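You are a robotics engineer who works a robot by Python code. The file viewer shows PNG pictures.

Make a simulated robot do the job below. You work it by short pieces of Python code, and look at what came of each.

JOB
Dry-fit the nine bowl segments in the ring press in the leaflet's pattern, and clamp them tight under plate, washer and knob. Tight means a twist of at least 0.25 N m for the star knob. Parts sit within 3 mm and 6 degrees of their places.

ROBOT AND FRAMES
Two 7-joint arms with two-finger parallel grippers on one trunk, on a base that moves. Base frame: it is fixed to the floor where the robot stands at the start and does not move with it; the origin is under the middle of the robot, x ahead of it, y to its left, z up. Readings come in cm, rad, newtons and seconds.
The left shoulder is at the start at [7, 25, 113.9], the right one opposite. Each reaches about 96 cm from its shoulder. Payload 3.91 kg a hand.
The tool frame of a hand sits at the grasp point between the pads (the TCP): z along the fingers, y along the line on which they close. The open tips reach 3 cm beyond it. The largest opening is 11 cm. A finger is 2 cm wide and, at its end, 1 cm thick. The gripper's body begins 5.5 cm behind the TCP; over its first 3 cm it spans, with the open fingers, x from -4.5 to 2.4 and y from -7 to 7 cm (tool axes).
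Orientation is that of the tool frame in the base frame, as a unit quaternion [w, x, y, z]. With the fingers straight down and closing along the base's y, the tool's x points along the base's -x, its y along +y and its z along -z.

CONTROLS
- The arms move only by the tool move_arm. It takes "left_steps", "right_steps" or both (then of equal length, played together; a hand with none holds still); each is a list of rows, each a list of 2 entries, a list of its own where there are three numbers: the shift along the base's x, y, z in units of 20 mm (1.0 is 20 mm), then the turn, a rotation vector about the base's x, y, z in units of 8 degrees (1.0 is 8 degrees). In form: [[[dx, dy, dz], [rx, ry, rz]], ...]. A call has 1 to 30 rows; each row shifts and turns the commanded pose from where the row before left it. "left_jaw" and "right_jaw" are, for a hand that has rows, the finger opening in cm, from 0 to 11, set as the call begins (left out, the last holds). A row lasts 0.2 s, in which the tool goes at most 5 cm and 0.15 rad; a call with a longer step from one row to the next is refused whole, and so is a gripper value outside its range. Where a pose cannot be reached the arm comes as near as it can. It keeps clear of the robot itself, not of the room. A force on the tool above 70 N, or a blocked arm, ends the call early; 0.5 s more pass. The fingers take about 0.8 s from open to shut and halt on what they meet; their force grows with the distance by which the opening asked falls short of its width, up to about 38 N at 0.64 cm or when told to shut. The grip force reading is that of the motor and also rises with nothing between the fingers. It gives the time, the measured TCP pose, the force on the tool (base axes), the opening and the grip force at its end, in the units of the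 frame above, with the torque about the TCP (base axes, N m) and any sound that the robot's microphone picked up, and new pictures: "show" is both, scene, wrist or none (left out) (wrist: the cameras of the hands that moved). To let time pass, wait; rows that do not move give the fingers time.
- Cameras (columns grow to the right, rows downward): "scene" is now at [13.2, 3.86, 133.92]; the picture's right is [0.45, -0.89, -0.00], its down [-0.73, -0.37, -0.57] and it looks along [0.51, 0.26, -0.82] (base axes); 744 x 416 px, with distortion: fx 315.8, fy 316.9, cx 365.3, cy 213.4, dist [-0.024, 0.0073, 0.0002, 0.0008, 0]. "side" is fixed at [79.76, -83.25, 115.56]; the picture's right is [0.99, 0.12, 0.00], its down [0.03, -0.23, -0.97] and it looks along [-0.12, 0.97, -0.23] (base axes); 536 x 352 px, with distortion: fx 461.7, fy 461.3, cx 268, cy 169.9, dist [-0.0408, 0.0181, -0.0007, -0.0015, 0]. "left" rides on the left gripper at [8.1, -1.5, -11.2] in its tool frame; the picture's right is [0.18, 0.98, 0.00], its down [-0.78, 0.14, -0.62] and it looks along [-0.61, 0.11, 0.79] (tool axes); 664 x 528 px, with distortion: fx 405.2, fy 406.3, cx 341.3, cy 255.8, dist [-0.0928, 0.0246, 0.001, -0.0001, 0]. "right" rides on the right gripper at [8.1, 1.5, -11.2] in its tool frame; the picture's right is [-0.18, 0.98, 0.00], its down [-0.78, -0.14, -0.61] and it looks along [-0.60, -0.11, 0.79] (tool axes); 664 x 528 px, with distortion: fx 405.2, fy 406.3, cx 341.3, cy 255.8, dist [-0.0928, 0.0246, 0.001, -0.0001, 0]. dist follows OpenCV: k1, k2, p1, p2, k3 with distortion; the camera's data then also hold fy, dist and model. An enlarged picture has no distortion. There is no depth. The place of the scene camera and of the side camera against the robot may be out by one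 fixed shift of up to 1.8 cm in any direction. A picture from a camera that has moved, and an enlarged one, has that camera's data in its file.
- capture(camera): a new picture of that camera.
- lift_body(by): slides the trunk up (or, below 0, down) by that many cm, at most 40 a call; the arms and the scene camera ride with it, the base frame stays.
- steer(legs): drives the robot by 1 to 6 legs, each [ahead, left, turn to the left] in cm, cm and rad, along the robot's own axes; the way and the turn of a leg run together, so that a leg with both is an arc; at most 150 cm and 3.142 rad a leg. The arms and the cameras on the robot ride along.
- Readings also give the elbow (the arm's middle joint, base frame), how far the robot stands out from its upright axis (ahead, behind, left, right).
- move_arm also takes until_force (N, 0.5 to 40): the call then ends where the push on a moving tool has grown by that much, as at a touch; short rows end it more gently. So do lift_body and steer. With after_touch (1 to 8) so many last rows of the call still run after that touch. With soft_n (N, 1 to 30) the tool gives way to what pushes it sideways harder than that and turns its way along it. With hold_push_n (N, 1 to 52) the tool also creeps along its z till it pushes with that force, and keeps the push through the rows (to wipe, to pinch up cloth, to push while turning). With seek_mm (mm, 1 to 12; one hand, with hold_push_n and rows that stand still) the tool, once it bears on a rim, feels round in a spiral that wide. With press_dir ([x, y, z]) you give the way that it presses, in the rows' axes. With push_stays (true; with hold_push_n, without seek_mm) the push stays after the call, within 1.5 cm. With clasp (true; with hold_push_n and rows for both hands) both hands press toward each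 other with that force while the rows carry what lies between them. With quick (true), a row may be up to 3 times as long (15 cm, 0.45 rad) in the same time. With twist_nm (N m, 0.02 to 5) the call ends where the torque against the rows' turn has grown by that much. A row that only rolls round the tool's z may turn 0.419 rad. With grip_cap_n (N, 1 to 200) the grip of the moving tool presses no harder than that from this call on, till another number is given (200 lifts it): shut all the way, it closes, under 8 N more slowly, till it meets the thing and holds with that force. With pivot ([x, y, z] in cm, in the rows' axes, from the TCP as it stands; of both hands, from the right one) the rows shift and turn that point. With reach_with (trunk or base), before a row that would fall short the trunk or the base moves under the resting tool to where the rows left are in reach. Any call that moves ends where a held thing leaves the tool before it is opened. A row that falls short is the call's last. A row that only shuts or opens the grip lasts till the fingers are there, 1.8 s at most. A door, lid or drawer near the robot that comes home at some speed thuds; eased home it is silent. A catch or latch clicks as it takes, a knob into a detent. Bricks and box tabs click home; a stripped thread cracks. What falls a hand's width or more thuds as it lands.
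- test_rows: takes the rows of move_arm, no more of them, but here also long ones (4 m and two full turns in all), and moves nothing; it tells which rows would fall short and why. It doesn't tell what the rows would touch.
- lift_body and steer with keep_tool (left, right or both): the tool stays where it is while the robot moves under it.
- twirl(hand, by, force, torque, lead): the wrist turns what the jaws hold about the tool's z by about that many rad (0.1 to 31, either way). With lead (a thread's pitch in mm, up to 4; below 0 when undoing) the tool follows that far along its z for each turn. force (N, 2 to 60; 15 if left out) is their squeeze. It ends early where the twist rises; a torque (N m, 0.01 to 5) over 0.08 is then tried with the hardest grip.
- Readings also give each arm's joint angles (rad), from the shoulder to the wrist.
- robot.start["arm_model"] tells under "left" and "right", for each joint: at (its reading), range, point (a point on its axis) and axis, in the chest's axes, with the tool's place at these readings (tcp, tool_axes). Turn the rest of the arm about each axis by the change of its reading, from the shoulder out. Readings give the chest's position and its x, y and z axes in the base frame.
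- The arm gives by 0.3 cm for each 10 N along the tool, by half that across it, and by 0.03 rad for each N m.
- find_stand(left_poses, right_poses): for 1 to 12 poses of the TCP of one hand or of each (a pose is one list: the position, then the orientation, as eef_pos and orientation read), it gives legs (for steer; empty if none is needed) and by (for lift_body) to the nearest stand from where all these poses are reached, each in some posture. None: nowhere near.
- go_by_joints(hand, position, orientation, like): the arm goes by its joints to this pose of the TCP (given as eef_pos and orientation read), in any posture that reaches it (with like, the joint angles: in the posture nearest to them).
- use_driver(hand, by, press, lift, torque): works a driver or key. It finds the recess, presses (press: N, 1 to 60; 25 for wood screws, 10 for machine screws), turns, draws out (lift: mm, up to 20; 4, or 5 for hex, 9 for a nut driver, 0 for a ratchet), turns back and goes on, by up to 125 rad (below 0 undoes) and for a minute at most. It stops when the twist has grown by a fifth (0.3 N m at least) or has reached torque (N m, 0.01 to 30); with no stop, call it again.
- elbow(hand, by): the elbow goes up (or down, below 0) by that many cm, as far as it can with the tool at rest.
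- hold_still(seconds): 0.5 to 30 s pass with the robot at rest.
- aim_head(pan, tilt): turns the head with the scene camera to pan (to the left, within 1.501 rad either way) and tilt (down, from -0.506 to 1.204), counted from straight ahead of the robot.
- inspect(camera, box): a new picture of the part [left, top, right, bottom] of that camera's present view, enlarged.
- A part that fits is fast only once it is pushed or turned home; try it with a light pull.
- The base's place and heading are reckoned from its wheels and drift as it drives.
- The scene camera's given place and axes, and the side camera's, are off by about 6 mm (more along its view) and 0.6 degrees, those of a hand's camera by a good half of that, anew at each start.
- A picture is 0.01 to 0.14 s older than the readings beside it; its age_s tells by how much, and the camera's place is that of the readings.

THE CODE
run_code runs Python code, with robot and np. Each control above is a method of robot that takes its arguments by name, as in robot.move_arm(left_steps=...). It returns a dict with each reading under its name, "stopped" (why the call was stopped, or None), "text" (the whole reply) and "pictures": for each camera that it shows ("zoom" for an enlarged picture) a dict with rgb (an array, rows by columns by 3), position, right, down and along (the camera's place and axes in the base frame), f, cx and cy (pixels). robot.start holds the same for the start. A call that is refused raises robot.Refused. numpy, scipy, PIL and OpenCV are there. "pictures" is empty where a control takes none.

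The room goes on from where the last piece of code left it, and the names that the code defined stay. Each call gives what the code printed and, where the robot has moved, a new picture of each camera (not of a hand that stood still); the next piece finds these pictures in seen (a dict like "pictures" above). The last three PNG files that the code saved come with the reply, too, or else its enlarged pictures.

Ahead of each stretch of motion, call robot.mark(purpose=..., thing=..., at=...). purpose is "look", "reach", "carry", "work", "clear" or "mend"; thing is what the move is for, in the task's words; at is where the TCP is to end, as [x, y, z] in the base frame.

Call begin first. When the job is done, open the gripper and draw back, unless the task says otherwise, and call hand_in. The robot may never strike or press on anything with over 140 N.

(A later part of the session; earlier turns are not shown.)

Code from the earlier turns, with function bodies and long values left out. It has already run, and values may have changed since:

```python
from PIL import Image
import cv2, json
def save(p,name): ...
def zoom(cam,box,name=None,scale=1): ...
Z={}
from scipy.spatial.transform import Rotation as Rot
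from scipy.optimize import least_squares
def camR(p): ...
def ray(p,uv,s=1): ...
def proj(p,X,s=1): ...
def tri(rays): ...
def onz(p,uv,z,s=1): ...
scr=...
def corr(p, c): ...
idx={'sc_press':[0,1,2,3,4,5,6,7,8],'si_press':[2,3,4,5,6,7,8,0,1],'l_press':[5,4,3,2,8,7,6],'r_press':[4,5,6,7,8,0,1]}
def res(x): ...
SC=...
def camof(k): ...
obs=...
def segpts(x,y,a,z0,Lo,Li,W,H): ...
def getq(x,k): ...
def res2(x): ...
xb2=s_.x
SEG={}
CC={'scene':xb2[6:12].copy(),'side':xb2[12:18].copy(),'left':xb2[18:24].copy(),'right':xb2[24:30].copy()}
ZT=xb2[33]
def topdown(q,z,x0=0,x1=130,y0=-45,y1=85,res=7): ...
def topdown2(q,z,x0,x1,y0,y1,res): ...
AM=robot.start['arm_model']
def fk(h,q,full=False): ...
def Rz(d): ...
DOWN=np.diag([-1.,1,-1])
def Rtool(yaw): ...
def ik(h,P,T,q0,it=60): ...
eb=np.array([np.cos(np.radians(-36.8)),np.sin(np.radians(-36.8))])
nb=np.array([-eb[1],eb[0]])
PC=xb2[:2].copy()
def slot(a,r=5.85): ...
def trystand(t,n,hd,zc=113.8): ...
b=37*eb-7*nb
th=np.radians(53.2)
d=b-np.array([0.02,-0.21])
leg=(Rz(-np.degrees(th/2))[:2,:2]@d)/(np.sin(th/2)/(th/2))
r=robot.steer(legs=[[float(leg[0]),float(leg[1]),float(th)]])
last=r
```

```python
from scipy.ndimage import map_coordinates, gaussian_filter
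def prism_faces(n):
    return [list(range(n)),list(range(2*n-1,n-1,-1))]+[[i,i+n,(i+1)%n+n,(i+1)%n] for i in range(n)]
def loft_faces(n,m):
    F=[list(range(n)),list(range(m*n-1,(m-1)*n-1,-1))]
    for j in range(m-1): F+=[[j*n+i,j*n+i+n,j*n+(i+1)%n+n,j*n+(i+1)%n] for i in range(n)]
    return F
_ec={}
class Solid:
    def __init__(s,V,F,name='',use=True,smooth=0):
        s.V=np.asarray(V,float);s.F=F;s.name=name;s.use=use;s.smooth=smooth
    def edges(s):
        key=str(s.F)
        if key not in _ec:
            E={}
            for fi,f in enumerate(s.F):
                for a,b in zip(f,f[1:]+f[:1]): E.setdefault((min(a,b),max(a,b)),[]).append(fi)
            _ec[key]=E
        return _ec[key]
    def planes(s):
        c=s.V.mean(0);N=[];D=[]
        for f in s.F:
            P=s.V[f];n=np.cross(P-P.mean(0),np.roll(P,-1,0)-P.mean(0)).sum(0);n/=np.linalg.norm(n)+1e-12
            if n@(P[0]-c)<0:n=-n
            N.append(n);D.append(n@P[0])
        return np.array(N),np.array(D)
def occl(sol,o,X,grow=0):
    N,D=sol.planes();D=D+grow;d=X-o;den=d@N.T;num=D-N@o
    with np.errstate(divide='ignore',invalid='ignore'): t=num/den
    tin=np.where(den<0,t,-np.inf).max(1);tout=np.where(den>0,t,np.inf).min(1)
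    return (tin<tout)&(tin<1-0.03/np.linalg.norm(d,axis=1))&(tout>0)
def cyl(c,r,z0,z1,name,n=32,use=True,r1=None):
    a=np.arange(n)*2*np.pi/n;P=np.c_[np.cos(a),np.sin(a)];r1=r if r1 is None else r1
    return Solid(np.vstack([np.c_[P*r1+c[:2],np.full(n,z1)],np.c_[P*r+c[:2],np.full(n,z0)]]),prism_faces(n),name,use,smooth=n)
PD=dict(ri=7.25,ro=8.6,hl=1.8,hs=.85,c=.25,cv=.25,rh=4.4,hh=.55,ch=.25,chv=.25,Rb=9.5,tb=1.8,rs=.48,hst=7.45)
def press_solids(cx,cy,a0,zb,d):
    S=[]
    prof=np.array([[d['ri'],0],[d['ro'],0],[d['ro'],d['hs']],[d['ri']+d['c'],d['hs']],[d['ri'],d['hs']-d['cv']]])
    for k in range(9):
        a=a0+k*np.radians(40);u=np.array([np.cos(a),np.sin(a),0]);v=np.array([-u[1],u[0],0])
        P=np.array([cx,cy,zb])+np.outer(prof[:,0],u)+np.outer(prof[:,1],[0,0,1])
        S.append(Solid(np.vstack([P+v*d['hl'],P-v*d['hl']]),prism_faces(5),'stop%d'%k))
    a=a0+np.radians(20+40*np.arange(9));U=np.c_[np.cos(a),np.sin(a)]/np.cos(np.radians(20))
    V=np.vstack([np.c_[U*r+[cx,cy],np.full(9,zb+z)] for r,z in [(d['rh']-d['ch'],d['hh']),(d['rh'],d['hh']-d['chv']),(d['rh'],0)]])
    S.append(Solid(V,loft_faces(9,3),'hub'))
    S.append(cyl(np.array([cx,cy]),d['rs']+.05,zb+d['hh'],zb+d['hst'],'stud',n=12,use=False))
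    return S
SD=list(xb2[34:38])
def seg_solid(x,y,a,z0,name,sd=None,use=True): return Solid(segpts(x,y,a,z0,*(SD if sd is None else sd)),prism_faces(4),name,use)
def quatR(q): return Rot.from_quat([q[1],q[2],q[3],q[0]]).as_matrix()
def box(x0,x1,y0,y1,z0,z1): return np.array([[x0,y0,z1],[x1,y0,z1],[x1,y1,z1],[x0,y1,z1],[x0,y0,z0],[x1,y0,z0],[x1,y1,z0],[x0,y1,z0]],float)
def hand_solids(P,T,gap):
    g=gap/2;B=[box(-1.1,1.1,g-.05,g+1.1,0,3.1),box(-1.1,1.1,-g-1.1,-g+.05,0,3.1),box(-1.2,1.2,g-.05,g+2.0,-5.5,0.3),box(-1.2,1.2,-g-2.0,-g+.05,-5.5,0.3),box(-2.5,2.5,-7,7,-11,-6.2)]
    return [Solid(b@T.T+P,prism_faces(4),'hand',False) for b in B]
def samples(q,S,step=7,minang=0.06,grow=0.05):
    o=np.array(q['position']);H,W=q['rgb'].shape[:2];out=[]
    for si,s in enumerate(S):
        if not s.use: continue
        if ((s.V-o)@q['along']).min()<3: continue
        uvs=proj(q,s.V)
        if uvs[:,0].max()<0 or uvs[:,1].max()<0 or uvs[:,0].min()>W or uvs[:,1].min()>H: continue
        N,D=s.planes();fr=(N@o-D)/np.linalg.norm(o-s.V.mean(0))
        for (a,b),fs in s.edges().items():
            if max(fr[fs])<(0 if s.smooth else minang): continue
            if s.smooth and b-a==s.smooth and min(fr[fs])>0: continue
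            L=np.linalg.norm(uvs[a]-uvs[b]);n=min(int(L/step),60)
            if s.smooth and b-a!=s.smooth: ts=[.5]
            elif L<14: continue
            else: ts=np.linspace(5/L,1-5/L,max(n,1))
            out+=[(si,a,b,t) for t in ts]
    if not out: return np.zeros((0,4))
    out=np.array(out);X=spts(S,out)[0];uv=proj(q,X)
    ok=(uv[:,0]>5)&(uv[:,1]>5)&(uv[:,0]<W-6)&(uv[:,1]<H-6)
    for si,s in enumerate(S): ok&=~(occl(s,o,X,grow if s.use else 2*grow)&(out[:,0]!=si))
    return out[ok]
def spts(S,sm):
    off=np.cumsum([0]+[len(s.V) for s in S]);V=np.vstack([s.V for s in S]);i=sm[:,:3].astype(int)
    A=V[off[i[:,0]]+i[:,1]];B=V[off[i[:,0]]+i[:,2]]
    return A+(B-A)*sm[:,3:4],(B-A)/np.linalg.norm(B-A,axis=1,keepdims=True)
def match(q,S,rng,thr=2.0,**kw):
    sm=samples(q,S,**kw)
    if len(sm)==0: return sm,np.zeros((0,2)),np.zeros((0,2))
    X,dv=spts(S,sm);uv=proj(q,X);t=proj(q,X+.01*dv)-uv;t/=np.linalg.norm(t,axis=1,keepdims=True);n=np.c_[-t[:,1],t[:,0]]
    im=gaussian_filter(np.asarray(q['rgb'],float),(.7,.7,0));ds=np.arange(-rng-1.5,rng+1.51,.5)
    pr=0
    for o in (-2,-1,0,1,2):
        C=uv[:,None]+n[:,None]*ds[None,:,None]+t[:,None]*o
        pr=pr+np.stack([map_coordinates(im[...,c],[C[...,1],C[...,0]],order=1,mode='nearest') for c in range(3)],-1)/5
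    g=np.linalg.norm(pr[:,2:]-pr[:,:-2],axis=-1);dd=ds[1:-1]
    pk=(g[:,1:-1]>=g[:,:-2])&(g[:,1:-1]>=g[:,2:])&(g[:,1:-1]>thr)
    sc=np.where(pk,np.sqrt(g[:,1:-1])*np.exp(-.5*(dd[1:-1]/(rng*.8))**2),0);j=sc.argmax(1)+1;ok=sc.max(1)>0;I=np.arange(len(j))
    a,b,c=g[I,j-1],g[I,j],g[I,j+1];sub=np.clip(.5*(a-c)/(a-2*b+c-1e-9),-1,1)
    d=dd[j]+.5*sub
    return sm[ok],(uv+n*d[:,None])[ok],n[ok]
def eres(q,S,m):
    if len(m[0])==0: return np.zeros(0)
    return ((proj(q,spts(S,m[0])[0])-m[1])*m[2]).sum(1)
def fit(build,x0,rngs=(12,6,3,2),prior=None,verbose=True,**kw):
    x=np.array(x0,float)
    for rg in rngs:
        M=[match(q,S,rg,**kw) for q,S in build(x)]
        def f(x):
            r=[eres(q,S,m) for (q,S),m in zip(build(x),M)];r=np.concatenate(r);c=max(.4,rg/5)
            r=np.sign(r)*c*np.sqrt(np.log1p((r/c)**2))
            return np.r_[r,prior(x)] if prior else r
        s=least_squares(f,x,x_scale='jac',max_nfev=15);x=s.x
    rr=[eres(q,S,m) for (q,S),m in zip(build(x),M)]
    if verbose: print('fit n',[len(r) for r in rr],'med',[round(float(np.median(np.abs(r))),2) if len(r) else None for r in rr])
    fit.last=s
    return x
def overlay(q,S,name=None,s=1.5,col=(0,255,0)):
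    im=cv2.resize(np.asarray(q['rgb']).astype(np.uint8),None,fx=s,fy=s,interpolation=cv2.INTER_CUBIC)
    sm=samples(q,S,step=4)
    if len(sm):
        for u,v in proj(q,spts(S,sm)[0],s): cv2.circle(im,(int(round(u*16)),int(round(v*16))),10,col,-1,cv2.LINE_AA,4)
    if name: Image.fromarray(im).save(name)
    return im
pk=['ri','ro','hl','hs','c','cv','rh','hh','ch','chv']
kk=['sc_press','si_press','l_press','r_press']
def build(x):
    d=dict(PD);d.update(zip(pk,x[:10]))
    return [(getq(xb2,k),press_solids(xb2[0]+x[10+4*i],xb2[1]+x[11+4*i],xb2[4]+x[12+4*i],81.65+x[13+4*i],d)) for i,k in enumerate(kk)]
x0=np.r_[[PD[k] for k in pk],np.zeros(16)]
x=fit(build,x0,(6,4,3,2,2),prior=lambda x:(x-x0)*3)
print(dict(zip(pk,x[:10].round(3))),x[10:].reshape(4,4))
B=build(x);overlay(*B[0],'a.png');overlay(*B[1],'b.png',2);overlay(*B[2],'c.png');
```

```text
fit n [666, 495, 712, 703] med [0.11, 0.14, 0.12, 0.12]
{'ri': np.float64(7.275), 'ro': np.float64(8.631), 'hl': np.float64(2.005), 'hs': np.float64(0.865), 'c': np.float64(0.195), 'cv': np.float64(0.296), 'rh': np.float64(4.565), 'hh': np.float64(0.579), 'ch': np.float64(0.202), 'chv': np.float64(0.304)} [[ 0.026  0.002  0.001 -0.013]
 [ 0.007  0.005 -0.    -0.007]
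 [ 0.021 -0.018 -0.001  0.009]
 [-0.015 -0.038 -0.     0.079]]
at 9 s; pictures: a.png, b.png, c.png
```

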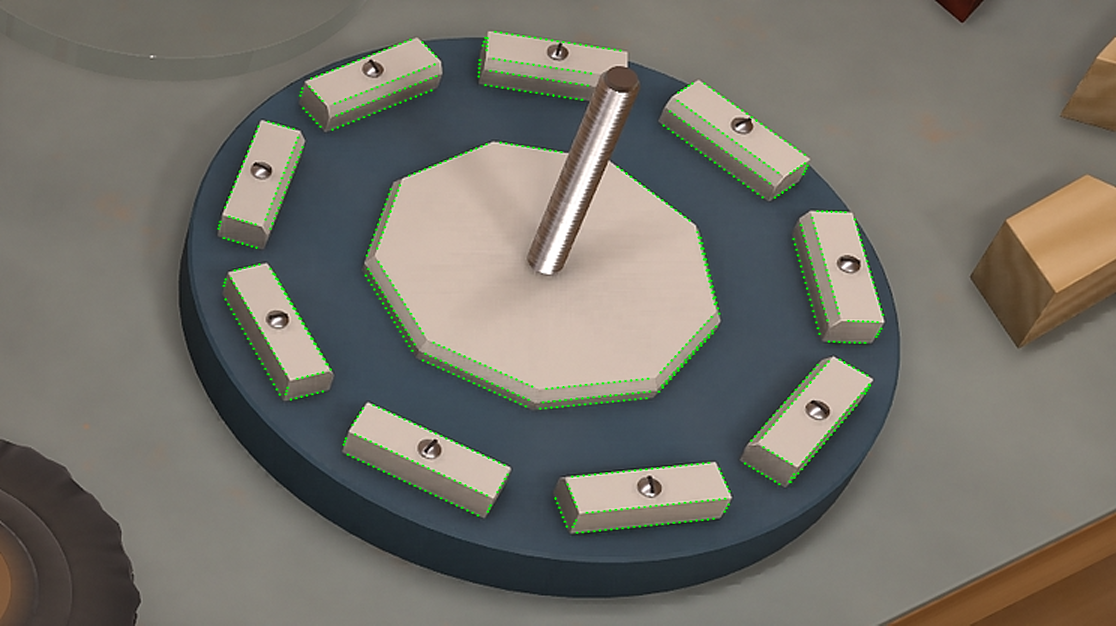

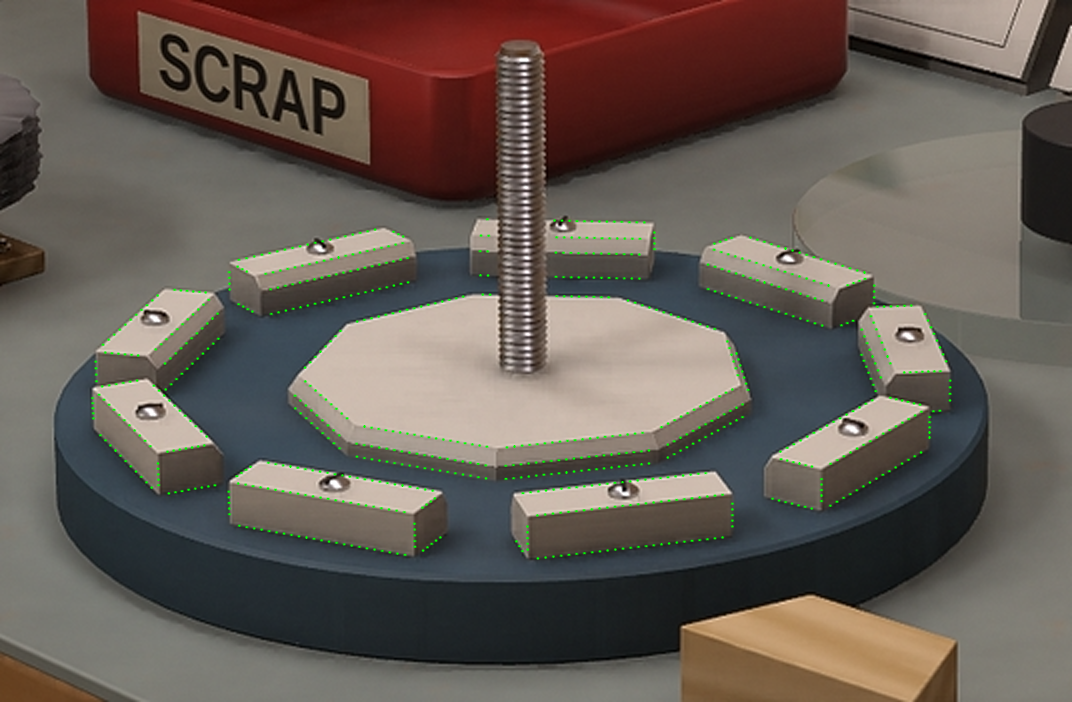

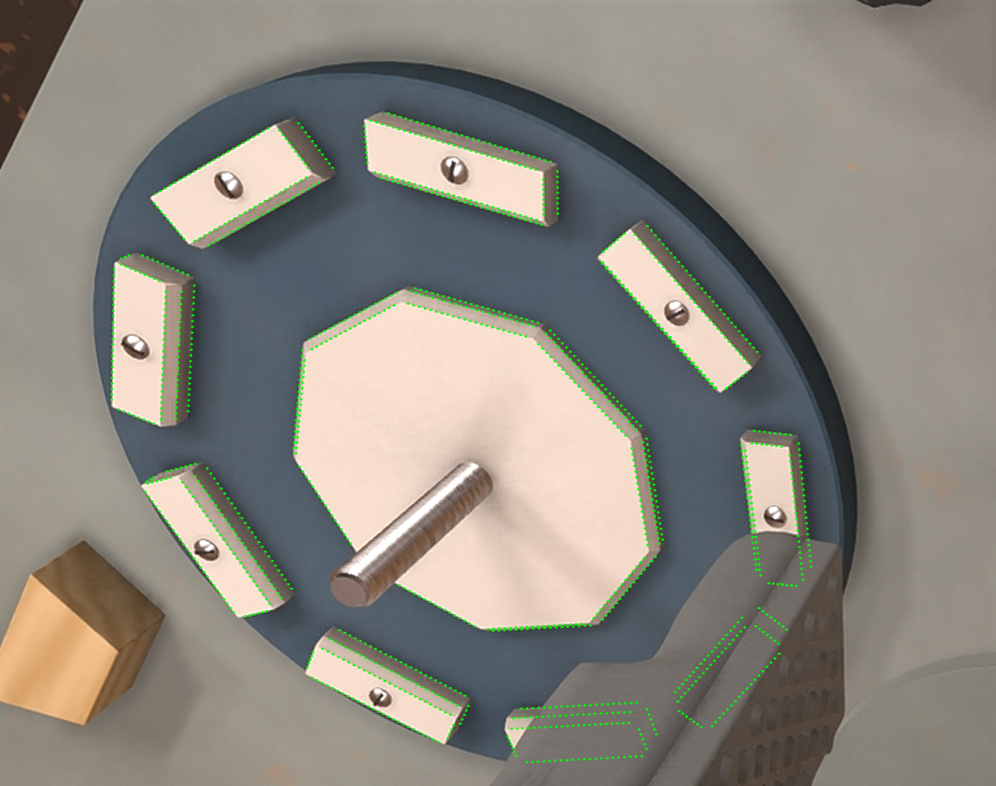

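```python
PD.update(zip(pk,[float(v) for v in x[:10]]))
def pose(r,h): return np.array(r[h+'_eef_pos'],float),quatR(r[h+'_orientation'])
for h in ('left','right'):
    for rr,pp in ((robot.start,robot.start['pictures'][h]),(last,seen[h])):
        P,T=pose(rr,h); print(h,T.T@(pp['position']-P),(T.T@camR(pp)).T.ravel())
print(seen['side']['position'],seen['side']['along'],seen['scene']['position'])
c=robot.capture(camera='right');print(c.keys(),c['text'],c['pictures']['right']['position'],seen['right']['position'])
Y={}
Y['sc_press']=zoom('scene',[355,245,475,340]);Y['sc_seg']=zoom('scene',[450,245,590,335]);Y['sc_back']=zoom('scene',[370,190,530,270])
Y['sc_L']=zoom('scene',[135,235,275,360])
Y['r_a']=zoom('right',[150,0,350,200]);Y['r_b']=zoom('right',[320,0,550,220]);Y['l_a']=zoom('left',[410,95,540,205])
Y['si_seg']=zoom('side',[250,220,410,315]);Y['si_press']=zoom('side',[190,190,300,260])
F1={'r1':zoom('right',[130,190,250,290]),'r2':zoom('right',[460,145,580,245]),'l1':zoom('left',[120,135,240,235]),'l2':zoom('left',[450,180,570,280])}
Image.fromarray(np.hstack([F1['r1']['rgb'],F1['r2']['rgb']]).astype(np.uint8)).save('a.png')
Image.fromarray(np.hstack([F1['l1']['rgb'],F1['l2']['rgb']]).astype(np.uint8)).save('b.png')
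st1=last
```

```text
left [  7.952  -1.462 -11.091] [ 0.178  0.984 -0.003 -0.775  0.139 -0.617 -0.607  0.112  0.787]
left [  8.016  -1.523 -11.2  ] [ 0.178  0.984 -0.001 -0.775  0.14  -0.616 -0.606  0.11   0.788]
right [  8.21   1.51 -11.29] [-0.179  0.984  0.001 -0.776 -0.141 -0.615 -0.605 -0.111  0.788]
right [  8.359   1.463 -11.179] [-0.178  0.984  0.001 -0.775 -0.14  -0.616 -0.606 -0.111  0.788]
[ 79.75 -83.26 115.56] [-0.12   0.965 -0.232] [ 34.66 -15.39 146.73]
dict_keys(['stopped', 'text', 'taken', 'pictures']) taken [ 69.04  -3.29 123.39] [ 69.04  -3.29 123.39]
at 9 s; pictures: a.png, b.png
```

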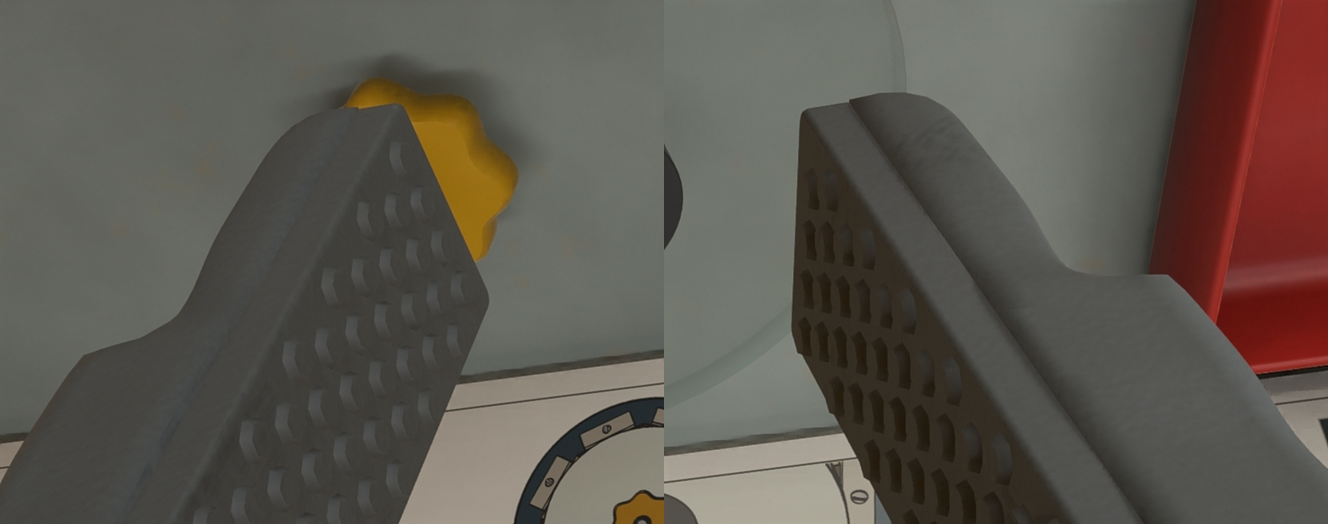

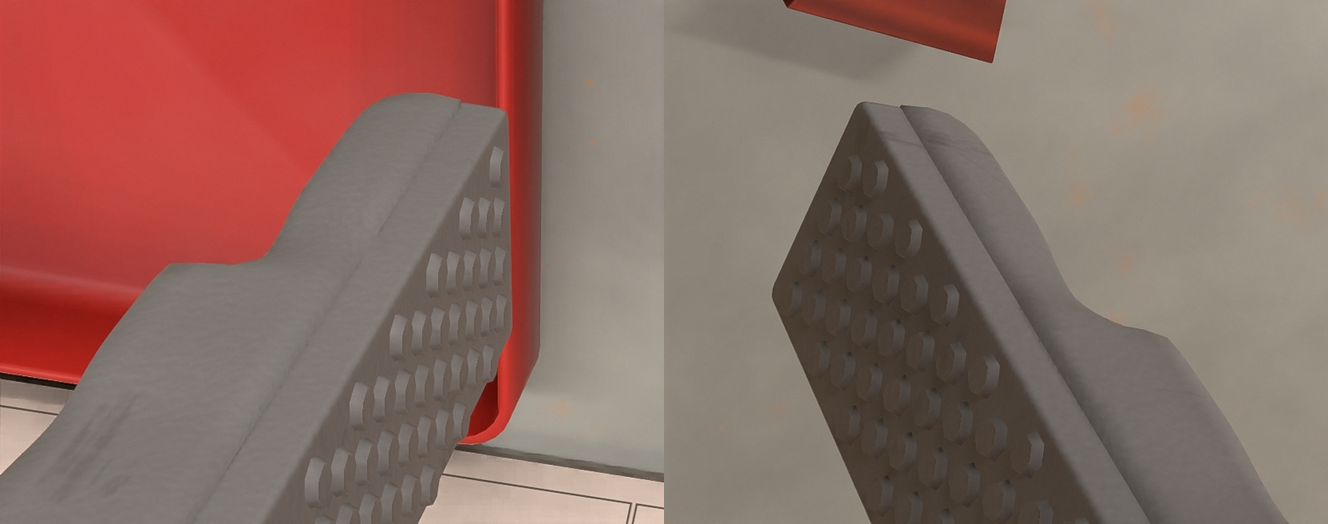

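```python
def nomcam(h):
    s=1 if h=='right' else -1; ph=np.radians(10.28)*s; tl=np.radians(38.0)
    rad=np.array([np.cos(ph),np.sin(ph),0]); right=np.array([-np.sin(ph),np.cos(ph),0])
    along=-np.sin(tl)*rad+np.cos(tl)*np.array([0,0,1.]); down=np.cross(along,right)
    return dict(position=8.25*rad+[0,0,-11.2],right=right,down=down,along=along)
print(nomcam('right'))
tipobs={'right':[('r1',-1,(402,103),(490,300),(160,520),(392,520)),('r2',1,(137,110),(128,338),(383,520),(221,520))],
        'left':[('l1',-1,(508,110),(512,335),(255,520),(417,520)),('l2',1,(197,100),(107,294),(443,520),(205,520))]}
def tipres(h,c,hw=1.,g=5.5,zt=3.):
    out=[]
    for k,sg,n_,f_,ne,fe in tipobs[h]:
        q=dict(F1[k]);q.update(nomcam(h));q=corr(q,c)
        for xx,p,e in ((hw,n_,ne),(-hw,f_,fe)):
            a,b=proj(q,[[xx,sg*g,zt],[xx,sg*g,0]]);t=(b-a)/np.linalg.norm(b-a)
            out+=[*(a-p),(np.array(e)-a)@[-t[1],t[0]]]
    return np.array(out)
sgh=np.array([.2,.2,.3,.0035,.0035,.0035])
for h in ('left','right'):
    print(h,tipres(h,np.zeros(6)).round(0),tipres(h,CC[h]).round(0))
s=least_squares(lambda x:np.r_[tipres('left',x[:6],*x[12:])/2,tipres('right',x[6:12],*x[12:])/2,x[:6]/sgh,x[6:12]/sgh,(x[12:]-[1,5.52,3])/[.05,.03,.03]],np.r_[np.zeros(12),1,5.5,3])
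print(s.x[:12].reshape(2,6),s.x[12:],s.fun.round(1)); tipc=s.x
print(CC)
def world(pc,zb,zt,segs,sd=None,pd=None):
    return press_solids(*pc,zb,pd or PD)+[seg_solid(*v[:3],zt if len(v)==3 else v[3],n,sd) for n,v in segs.items()]
S=world([xb2[0],xb2[1],xb2[4]],81.65,ZT,SEG)
overlay(corr(Y['sc_press'],CC['scene']),S,'a.png');overlay(corr(Y['r_a'],CC['right']),S,'b.png');overlay(corr(Y['l_a'],CC['left']),S,'c.png');
```

```text
{'position': array([  8.118,   1.472, -11.2  ]), 'right': array([-0.178,  0.984,  0.   ]), 'down': array([-0.775, -0.141, -0.616]), 'along': array([-0.606, -0.11 ,  0.788])}
left [-51.   6. -53. -47.  13. -39. -36.  14. -57. -37.  22. -49.] [-28.  -0. -28. -25.   3. -21. -44.  -2. -56. -42.   4. -46.]
right [  8. -43.   3.  11. -37.   5. -22. -45.  26. -21. -40.   4.] [ -0.  -6.  10.   3.   0.  10. -21.  -3.  -1. -20.   1. -16.]
[[-0.35   0.19  -0.185  0.003 -0.     0.005]
 [ 0.225 -0.33   0.305  0.002 -0.013 -0.007]] [0.97  5.525 2.997] [-0.7 -0.3  0.2 -0.2 -0.8  0.4 -0.  -0.3 -1.4  0.6  0.7  1.1 -2.1 -1.1  1.7 -0.5 -0.6  1.  -0.8  0.5  2.  -0.6  0.5 -1.2 -1.7  1.  -0.6  0.8 -0.   1.4  1.1
 -1.6  1.   0.5 -3.7 -2.1 -0.6  0.2 -0.1]
{'scene': array([ 0.326,  0.204,  0.768, -0.001, -0.012,  0.002]), 'side': array([ 0.771,  0.849,  0.034,  0.001,  0.003, -0.   ]), 'left': array([-0.068,  0.134, -0.363, -0.001, -0.   ,  0.004]), 'right': array([ 0.057, -0.171,  0.117,  0.009, -0.001, -0.003])}
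at 9 s; pictures: a.png, b.png, c.png
```

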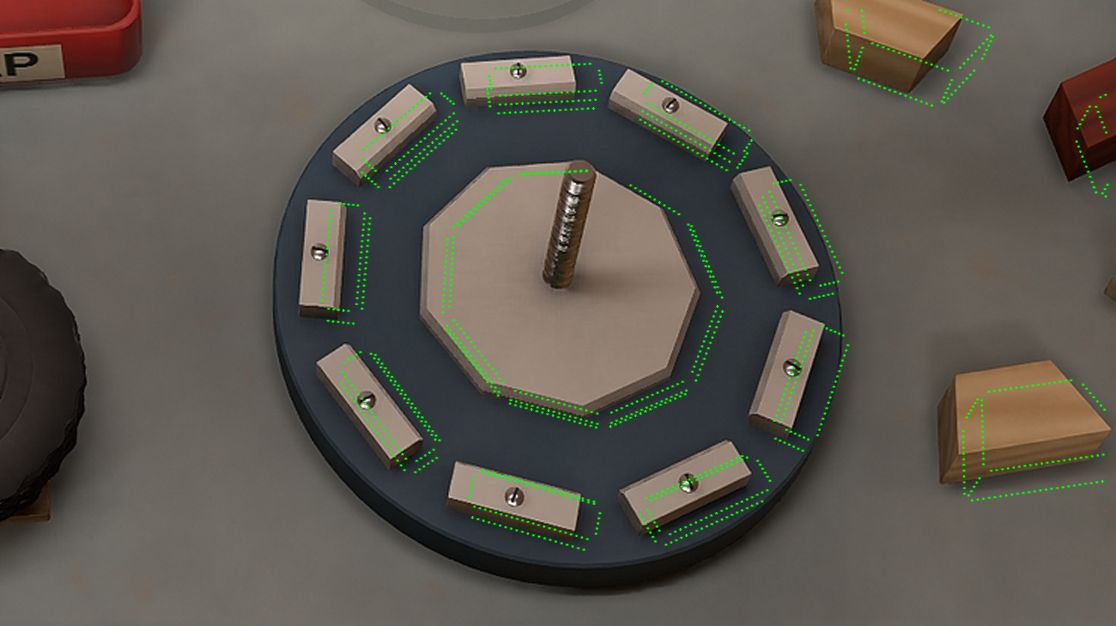

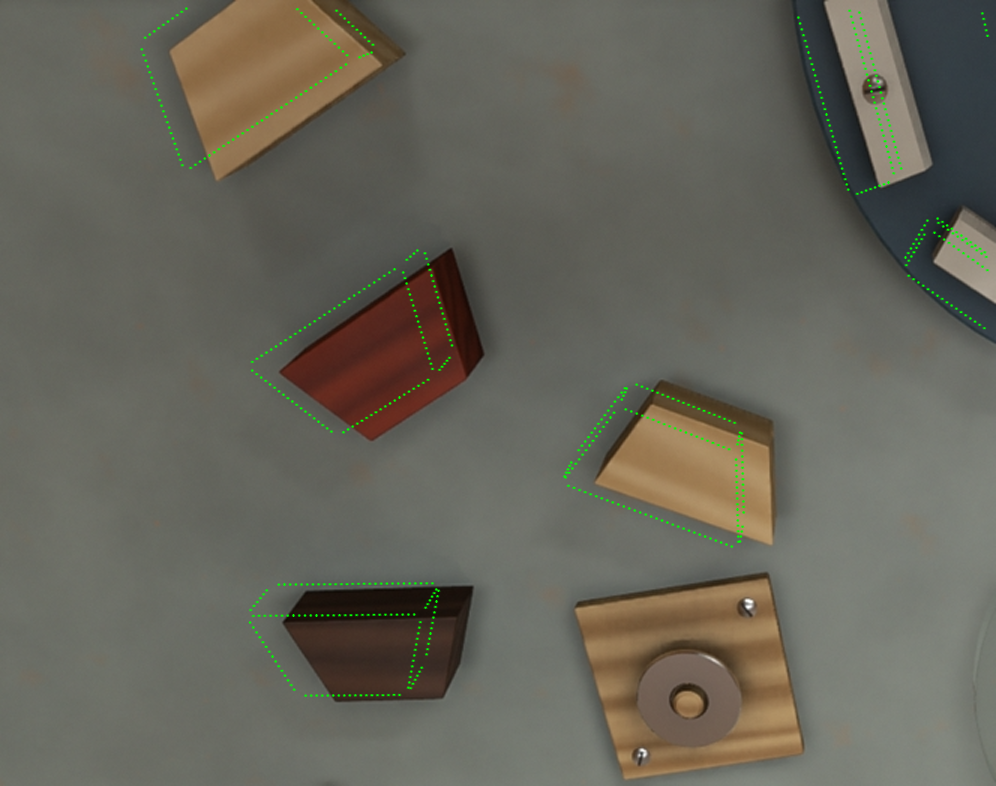

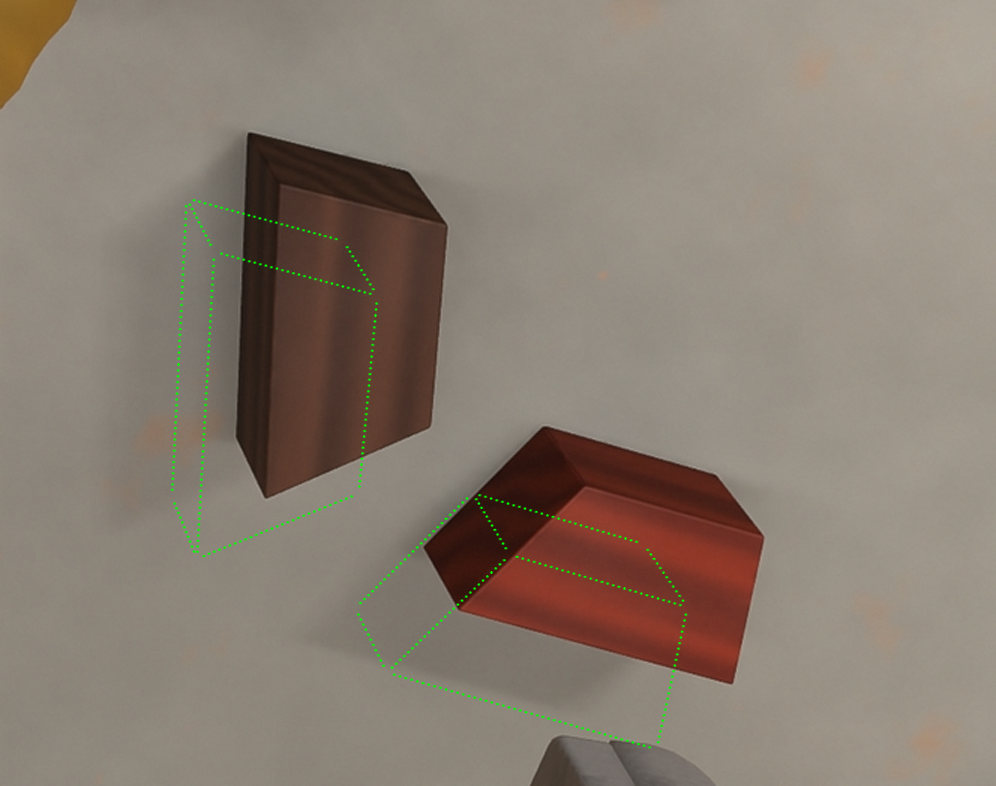

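```python
import time
class PV:
    def __init__(s): s.sl={};s.x=[];s.mu=[];s.sg=[]
    def add(s,n,v,sg=1e3,mu=None):
        v=np.atleast_1d(np.array(v,float));s.sl[n]=slice(len(s.x),len(s.x)+len(v));s.x=np.r_[s.x,v]
        s.mu=np.r_[s.mu,v if mu is None else np.broadcast_to(mu,v.shape)];s.sg=np.r_[s.sg,np.broadcast_to(sg,v.shape)]
    def d(s,x=None): x=s.x if x is None else x; return {n:x[sl] for n,sl in s.sl.items()}
    def prior(s,x): return (x-s.mu)/s.sg
G=PV();G.add('pc',[xb2[0]-.4,xb2[1]+.7,xb2[4]]);G.add('zb',81.65);G.add('zt',ZT);G.add('sd',SD,.3);G.add('pd',[PD[k] for k in pk],.3)
for n in SEG: G.add(n,SEG[n],3)
for n in ('sc0','sc1'): G.add(n,CC['scene'],[1,1,1,.008,.008,.008],0)
G.add('si',CC['side'],[1,1,1,.008,.008,.008],0)
sgh=np.array([.25,.25,.35,.005,.005,.005])
G.add('left',tipc[:6],sgh,0);G.add('right',tipc[6:12],sgh,0);G.add('tip',[.97,5.52,3],[.03,.03,.03])
SGV=np.array([.08,.08,.08,.0012,.0012,.0012])
for n in ('l0','l1','r0','r1'): G.add(n,np.zeros(6),SGV)
G.add('e0',np.zeros(3),[2,2,.03])
def se2(q,e):
    q=dict(q);R=Rz(np.degrees(e[2]));q['position']=R@(q['position']-np.array([60,0,0]))+[60+e[0],e[1],0]
    for k in ('right','down','along'): q[k]=R@q[k]
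    return q
def gq(d,ep,k):
    p=(Z,Y)[ep][k];c=k.split('_')[0]
    if c=='sc': q=corr(p,d['sc%d'%ep])
    elif c=='si': q=corr(p,d['si'])
    else: q=corr(corr(p,d[c+str(ep)]),d['left' if c=='l' else 'right'])
    return se2(q,d['e0']) if ep==0 or c=='si' else q
obs1={'L1':{'sc_press':{3:(956,374),2:(1051,360),1:(1110,429),0:(950,450)}},'R1':{'r_a':{0:(432,263),1:(279,371),2:(371,441),3:(466,379)}},
'L3':{'r_a':{0:(596,483),1:(773,546),2:(770,445),3:(652,404)}},'D2':{'r_a':{0:(458,617),1:(283,622),2:(336,702),3:(443,699)}},
'D3':{'l_a':{0:(279,184),1:(267,498),2:(431,427),3:(447,224)}},'R2':{'l_a':{0:(459,610),1:(733,684),2:(764,537),3:(585,487)}}}
scr1={'sc_press':{1:(518,71),0:(671,104),8:(779,217),7:(792,367),6:(687,483),5:(514,496),4:(366,399),3:(319,251),2:(382,125)},'r_a':{8:(874,89)}}
def screws(d,I):
    a=d['pc'][2]+np.radians(40)*np.array(I);return np.c_[d['pc'][0]+8.06*np.cos(a),d['pc'][1]+8.06*np.sin(a),0*a+d['zb'][0]+.95]
def tp(d): return np.r_[tipres('left',d['left'],*d['tip']),tipres('right',d['right'],*d['tip'])]/3
def resm(x):
    d=G.d(x);o=[G.prior(x),tp(d)]
    for ep,ob in enumerate((obs,obs1)):
        for n in ob:
            P=segpts(*d[n],d['zt'][0],*d['sd'])
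            for k,v in ob[n].items(): o.append(((proj(gq(d,ep,k),P[list(v)],SC[k] if ep==0 else 1.5)-np.array(list(v.values())))/1.5).ravel())
    for k in idx: o.append(((proj(gq(d,0,k),screws(d,idx[k]),SC[k])-np.array(scr[k][0]))/1.5).ravel())
    for k,v in scr1.items(): o.append(((proj(gq(d,1,k),screws(d,list(v)),1.5)-np.array(list(v.values())))/1.5).ravel())
    return np.concatenate(o)
t0=time.time();s=least_squares(resm,G.x,x_scale='jac');G.x=s.x;print(s.cost,time.time()-t0)
for n,v in G.d().items(): print(n,v)
```

```text
82.28686756450105 1.9537043571472168
pc [64.739  3.458  0.254]
zb [81.567]
zt [79.773]
sd [5.142 3.284 2.55  2.341]
pd [7.275 8.631 2.005 0.865 0.195 0.296 4.565 0.579 0.202 0.304]
L1 [72.923 -9.315 -2.108]
L2 [ 82.057 -10.422   1.285]
D1 [ 82.801 -19.426  -1.972]
R1 [85.542 -4.499 -1.834]
L3 [81.769  3.056  0.448]
D2 [92.69   0.165 -2.316]
R2 [23.931 49.445  0.872]
D3 [27.115 43.433 -0.305]
R3 [18.308 28.179 -0.742]
sc0 [ 0.575  0.283  1.001 -0.001 -0.011  0.002]
sc1 [ 0.549  0.364  0.581 -0.004 -0.01   0.003]
si [ 0.738  1.005  0.04   0.001  0.004 -0.   ]
left [-0.366  0.16  -0.197  0.001  0.001  0.005]
right [ 0.137 -0.242  0.278  0.007 -0.008 -0.005]
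tip [0.969 5.529 2.996]
l0 [-0.027  0.016 -0.029 -0.    -0.    -0.   ]
l1 [ 0.047 -0.01  -0.045  0.     0.001  0.   ]
r0 [ 0.029  0.007 -0.033  0.001  0.001  0.001]
r1 [-0.032 -0.006  0.091 -0.    -0.     0.001]
e0 [-0.404  0.314  0.02 ]
at 9 s; pictures: none, as the robot has not moved
```

```python
views=[(0,k) for k in ['sc_press','l_press','r_press','r_seg','sc_segA','sc_segB','sc_segL','si_R3']]+[(1,k) for k in Y]
H0=sum([hand_solids(*pose(robot.start,h),11) for h in ('left','right')],[])
e=G.d()['e0'];H0=[Solid((s.V-[60,0,0])@Rz(np.degrees(e[2])).T+[60+e[0],e[1],0],s.F,'hand',False) for s in H0]
H1=sum([hand_solids(*pose(st1,h),11) for h in ('left','right')],[])
def e0pt(p): return Rz(np.degrees(e[2]))@(np.array(p)-[60,0,0])+[60+e[0],e[1],0]
ARB=e0pt([34.67,28.76,98.07]);arb=cyl(ARB,5.8,80,97,'arbor',12,False)
def build(x):
    d=G.d(x);pd=dict(PD);pd.update(zip(pk,d['pd']))
    S=world(d['pc'],d['zb'][0],d['zt'][0],{n:d[n] for n in SEG},d['sd'],pd)+[arb]
    return [(gq(d,ep,k),S+(H0,H1)[ep]) for ep,k in views]
t0=time.time()
G.x=fit(build,G.x,(4,2,1.5),prior=lambda x:np.r_[G.prior(x),tp(G.d(x))]*.7);print(time.time()-t0)
for n,v in G.d().items(): print(n,v)
B=build(G.x);overlay(*B[8],'a.png');overlay(*B[11],'b.png');overlay(*B[13],'c.png');
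```

```text
fit n [737, 656, 643, 238, 380, 259, 135, 63, 718, 417, 367, 103, 337, 385, 268, 436, 542] med [0.13, 0.1, 0.1, 0.11, 0.15, 0.16, 0.1, 0.1, 0.09, 0.09, 0.09, 0.09, 0.1, 0.06, 0.13, 0.15, 0.16]
10.132511138916016
pc [64.646  3.548  0.256]
zb [81.669]
zt [79.855]
sd [5.15  3.276 2.576 2.354]
pd [7.242 8.591 1.996 0.863 0.198 0.295 4.544 0.578 0.201 0.304]
L1 [72.801 -9.202 -2.106]
L2 [ 81.915 -10.29    1.285]
D1 [ 82.673 -19.28   -1.971]
R1 [85.404 -4.366 -1.832]
L3 [81.627  3.163  0.446]
D2 [92.521  0.281 -2.315]
R2 [23.825 49.497  0.871]
D3 [27.026 43.489 -0.306]
R3 [18.229 28.249 -0.739]
sc0 [ 0.58   0.168  0.996 -0.001 -0.011  0.003]
sc1 [ 0.547  0.522  0.747 -0.002 -0.011  0.003]
si [ 0.717  0.993  0.254  0.002  0.004 -0.   ]
left [-0.402  0.139 -0.2   -0.001  0.003  0.005]
right [ 0.079 -0.248  0.273  0.007 -0.004 -0.003]
tip [0.97  5.531 2.996]
l0 [-0.034  0.012 -0.062 -0.    -0.001 -0.   ]
l1 [ 0.054 -0.011 -0.066 -0.     0.002  0.001]
r0 [ 0.043 -0.035  0.052  0.     0.001  0.   ]
r1 [-0.036  0.04   0.058  0.     0.001  0.002]
e0 [-0.494  0.349  0.022]
at 9 s; pictures: a.png, b.png, c.png
```

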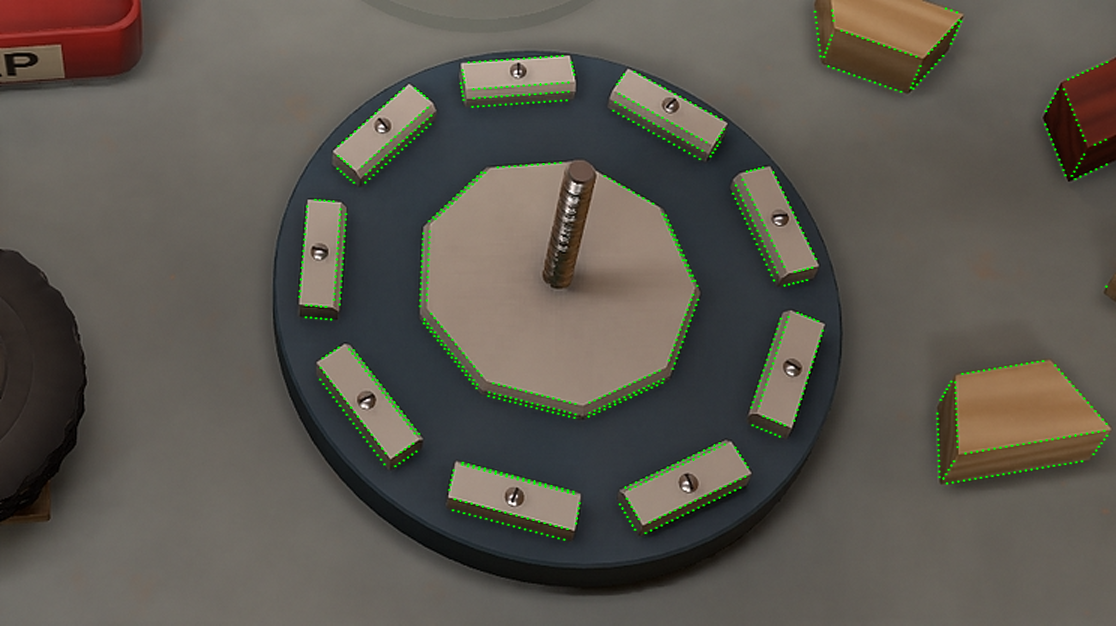

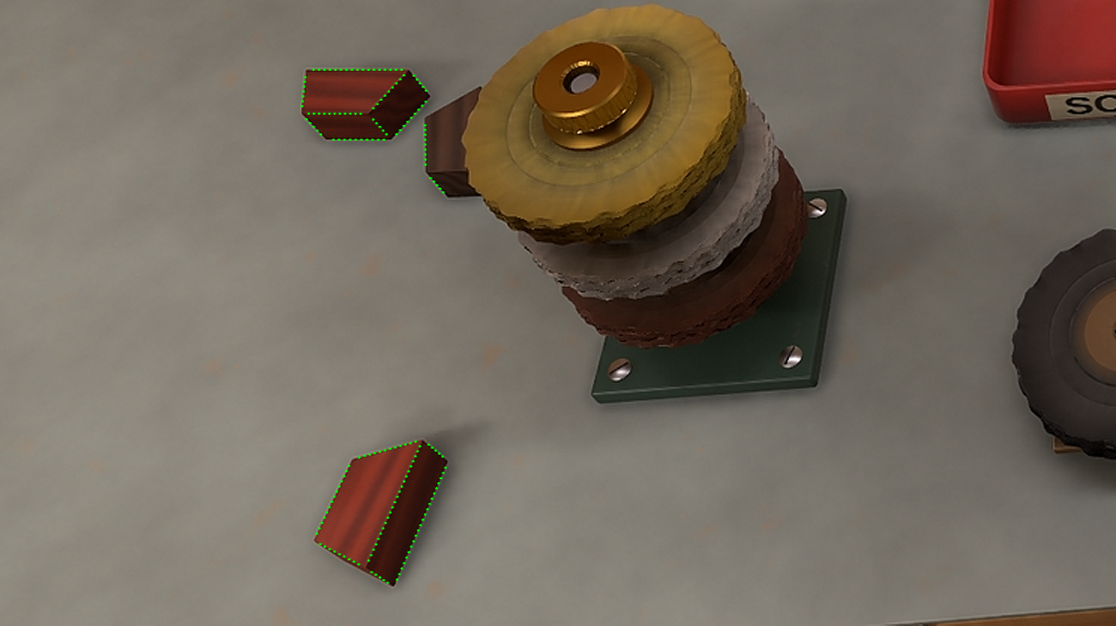

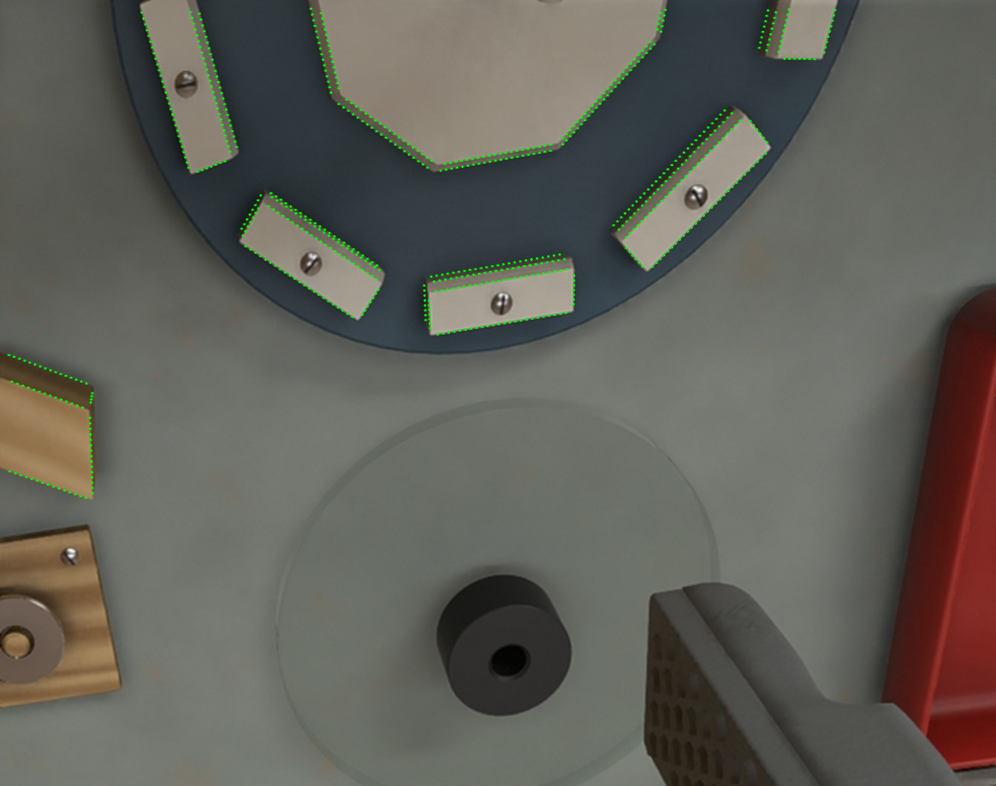

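```python
d=G.d();PD.update(zip(pk,map(float,d['pd'])));SD=list(d['sd']);PCW=d['pc'].copy();ZB=float(d['zb'][0]);ZT=float(d['zt'][0])
SEGW={n:np.r_[d[n],ZT] for n in SEG};HC={'left':d['left'].copy(),'right':d['right'].copy()};SCC=d['sc1'].copy();e=d['e0'].copy();SIC=d['si'].copy()
ARB=e0pt([34.67,28.76,98.07]);arb=cyl(ARB,5.8,80,98.2,'arbor',12,False)
RM=(PD['ri']+PD['rh'])/2
def slotpose(k,pc=None):
    pc=PCW if pc is None else pc;a=pc[2]+k*np.radians(40);return np.array([pc[0]+RM*np.cos(a),pc[1]+RM*np.sin(a),a])
CMD={h:list(pose(last,h)) for h in ('left','right')}
def yawof(T): return np.degrees(np.arctan2(T[1,1],T[0,1]))-90
def rounded(pts,rad):
    pts=[np.array(p,float) for p in pts];out=[pts[0]]
    for i in range(1,len(pts)-1):
        a,b,c=pts[i-1:i+2];la,lc=np.linalg.norm(a-b),np.linalg.norm(c-b)
        ra=min(rad,la*(.75 if i==1 else .5));rc=min(rad,lc*(.75 if i==len(pts)-2 else .5))
        p0=b+(a-b)*ra/max(la,1e-9);p2=b+(c-b)*rc/max(lc,1e-9)
        out+=[(1-t)**2*p0+2*t*(1-t)*b+t*t*p2 for t in np.linspace(0,1,15)]
    out=np.array(out+[pts[-1]]);s=np.r_[0,np.cumsum(np.linalg.norm(np.diff(out,axis=0),axis=1))]+np.arange(len(out))*1e-9
    ss=np.linspace(0,s[-1],300);return np.stack([np.interp(ss,s,out[:,i]) for i in range(3)],1),ss
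def plan(h,wps,T1=None,rad=5,v=4.2,w=.135,hold=(0,0),n=None,start=None):
    P0,T0=start or CMD[h];T1=T0 if T1 is None else T1
    P,ss=rounded([P0]+list(wps),rad);rv=Rot.from_matrix(T1@T0.T).as_rotvec();ang=np.linalg.norm(rv)
    fr=np.clip((ss-hold[0])/max(ss[-1]-hold[0]-hold[1],1e-9),0,1)
    c=np.r_[0,np.cumsum(((np.diff(ss)/v)**4+(np.diff(fr)*ang/w)**4)**.25)]
    N=n or max(2,int(np.ceil(c[-1]+1.8)))
    sp=np.minimum(1,np.minimum(np.arange(N)+1,N-np.arange(N))/2.7);u=np.r_[0,np.cumsum(sp)]/sp.sum()*c[-1]
    Ps=np.stack([np.interp(u,c,P[:,i]) for i in range(3)],1);fs=np.interp(u,c,fr)
    rows=[[[float(a) for a in (Ps[i+1]-Ps[i])/2],[float(a) for a in np.degrees(rv*(fs[i+1]-fs[i]))/8]] for i in range(N)]
    return dict(h=h,rows=rows,P=Ps,T=[Rot.from_rotvec(rv*f).as_matrix()@T0 for f in fs])
def surf(b,n=5):
    lo,hi=b.min(0),b.max(0);g=np.stack(np.meshgrid(*[np.linspace(lo[i],hi[i],max(2,int((hi[i]-lo[i])/.6)+1)) for i in range(3)]),-1).reshape(-1,3)
    return g[((g==lo)|(g==hi)).any(1)]
def obstacles(skip=()):
    S=world(PCW,ZB,ZT,{n:v for n,v in SEGW.items()})+[arb,cyl(PCW,9.6,ZT,ZB,'base',16)]+[cyl(*v,n,12) for n,v in OTH.items()]+LEAF
    return [s for s in S if s.name not in skip]
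OTH={'wheel':(e0pt([46.7,13.8,0]),5.3,80,84.2),'knob':(e0pt([100.65,2.73,0]),2.7,ZT,82.3),'washer':(e0pt([87.9,7.0,0]),1.6,ZT,81.9),'plate':(e0pt([76.4,18.65,0]),2,ZT,83.4),'mandrel':(e0pt([98.95,-21.1,0]),2.3,80,85.2),'tray':(e0pt([58.5,30.5,0]),10.5,80,83.5),'tools':(e0pt([116,-24,0]),12,80,93)}
def tn(t,n,z): return e0pt(np.r_[t*eb+n*nb,z])
LEAF=[Solid([tn(t,n,z) for t in (-3,130) for n,z in ((69.7,79.8),(90,79.8),(90,107),(82.5,107))],prism_faces(4),'leaflet',False)]
def clearance(pl,gap,held=None,skip=(),top=4):
    g=gap/2;sy=1.5 if pl['h']=='right' else -1.5
    B=[box(-1,1,g,g+1,0,3),box(-1,1,-g-1,-g,0,3),box(-1.1,1.1,g,g+1.9,-5.5,0),box(-1.1,1.1,-g-1.9,-g,-5.5,0),box(-2.4,2.4,-7,7,-11,-5.5),box(-4.5,-2.4,-2.5,2.5,-11,-6),box(4,11,sy-2,sy+2,-15,-10),box(-4,4,-4,4,-23,-11)]
    X=np.vstack([surf(b) for b in B]+([held] if held is not None else []))
    A=np.vstack([X@pl['T'][i+int(f>.5)].T+pl['P'][i]*(1-f)+pl['P'][i+1]*f for i in range(len(pl['rows'])) for f in (.25,.5,.75,1)])
    o=[]
    for s in obstacles(skip):
        N,D=s.planes();o.append((round(float((A@N.T-D).max(1).min()),2),s.name))
    return sorted(o)[:top]
LOG=[]
def run(pl,jaw=None,extra=0,**kw):
    global last
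    h=pl['h'];a={h+'_steps':pl['rows']+[[[0,0,0],[0,0,0]]]*extra}
    if jaw is not None:a[h+'_jaw']=jaw
    r=robot.move_arm(**a,**kw);last=r;P,T=pose(r,h)
    CMD[h]=[pl['P'][-1].copy(),pl['T'][-1].copy()];err=P-CMD[h][0];er=np.degrees(Rot.from_matrix(T@CMD[h][1].T).as_rotvec())
    LOG.append((h,CMD[h][0].copy(),CMD[h][1].copy(),r))
    if r['stopped']: CMD[h]=[P,T];print('STOPPED:',r['stopped'])
    print(f"t={r['time']} {h} rows={len(pl['rows'])} P={P} yaw={yawof(T):.1f} err={err.round(2)} {er.round(2)} F={r[h+'_contact_force']} M={r[h+'_ft_torque']} gap={r[h+'_finger_gap']} gf={r[h+'_finger_force']} elb={r[h+'_elbow']} chest={r['chest position']} q={r[h+'_joint angles']}")
    ex=[l for l in r['text'].split('\n') if l.split(':')[0] not in robot.start]
    if ex: print(ex)
    return r
def still(h,n=1): return dict(h=h,rows=[[[0,0,0],[0,0,0]]]*n,P=np.array([CMD[h][0]]*(n+1)),T=[CMD[h][1]]*(n+1))
def test(pl): print(robot.test_rows(**{pl['h']+'_steps':pl['rows']})['text'])
def fl(v): return [round(float(a),2) for a in v]
GZ=4.15
SGN={'L1':1,'L2':-1,'L3':1,'R1':-1,'D1':-1,'D2':-1,'R2':1,'R3':1,'D3':1}
SLOT={'L1':7,'L2':4,'L3':1,'R1':5,'D1':6,'D2':3,'R2':2,'R3':8,'D3':0}
def grasp_pose(n,v=None):
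    v=SEGW[n] if v is None else v;return np.array([v[0],v[1],v[3]+GZ]),Rtool(np.degrees(v[2])+90*SGN[n])
Pg,Tg=grasp_pose('L1')
pl=plan('right',[Pg+[0,0,10],Pg+[0,0,2.7]],Tg,hold=(0,2));print(clearance(pl,4.4));test(pl)
robot.mark(purpose='reach',thing='light bowl segment',at=fl(Pg))
r=run(pl,4.4)
```

```text
[(1.5, 'L1'), (3.43, 'base'), (3.53, 'stop8'), (3.65, 'stop7')]
every row is in reach
t=12.3 right rows=14 P=[72.9  -9.46 86.54] yaw=-30.5 err=[ 0.1  -0.26 -0.17] [-0.06 -0.22  0.15] F=[-1.3, 0.0, -0.3] M=[0.01, 0.0, -0.01] gap=4.45 gf=0.0 elb=[87.46, -42.8, 113.53] chest=[25.77, -26.88, 125.66] q=[0.864, 1.11, -1.361, 2.168, 1.068, -1.395, 2.576]
["right joints allow a turn about the tool's z of: [0.524, -5.76]"]
at 12 s; pictures: scene, right, side
```

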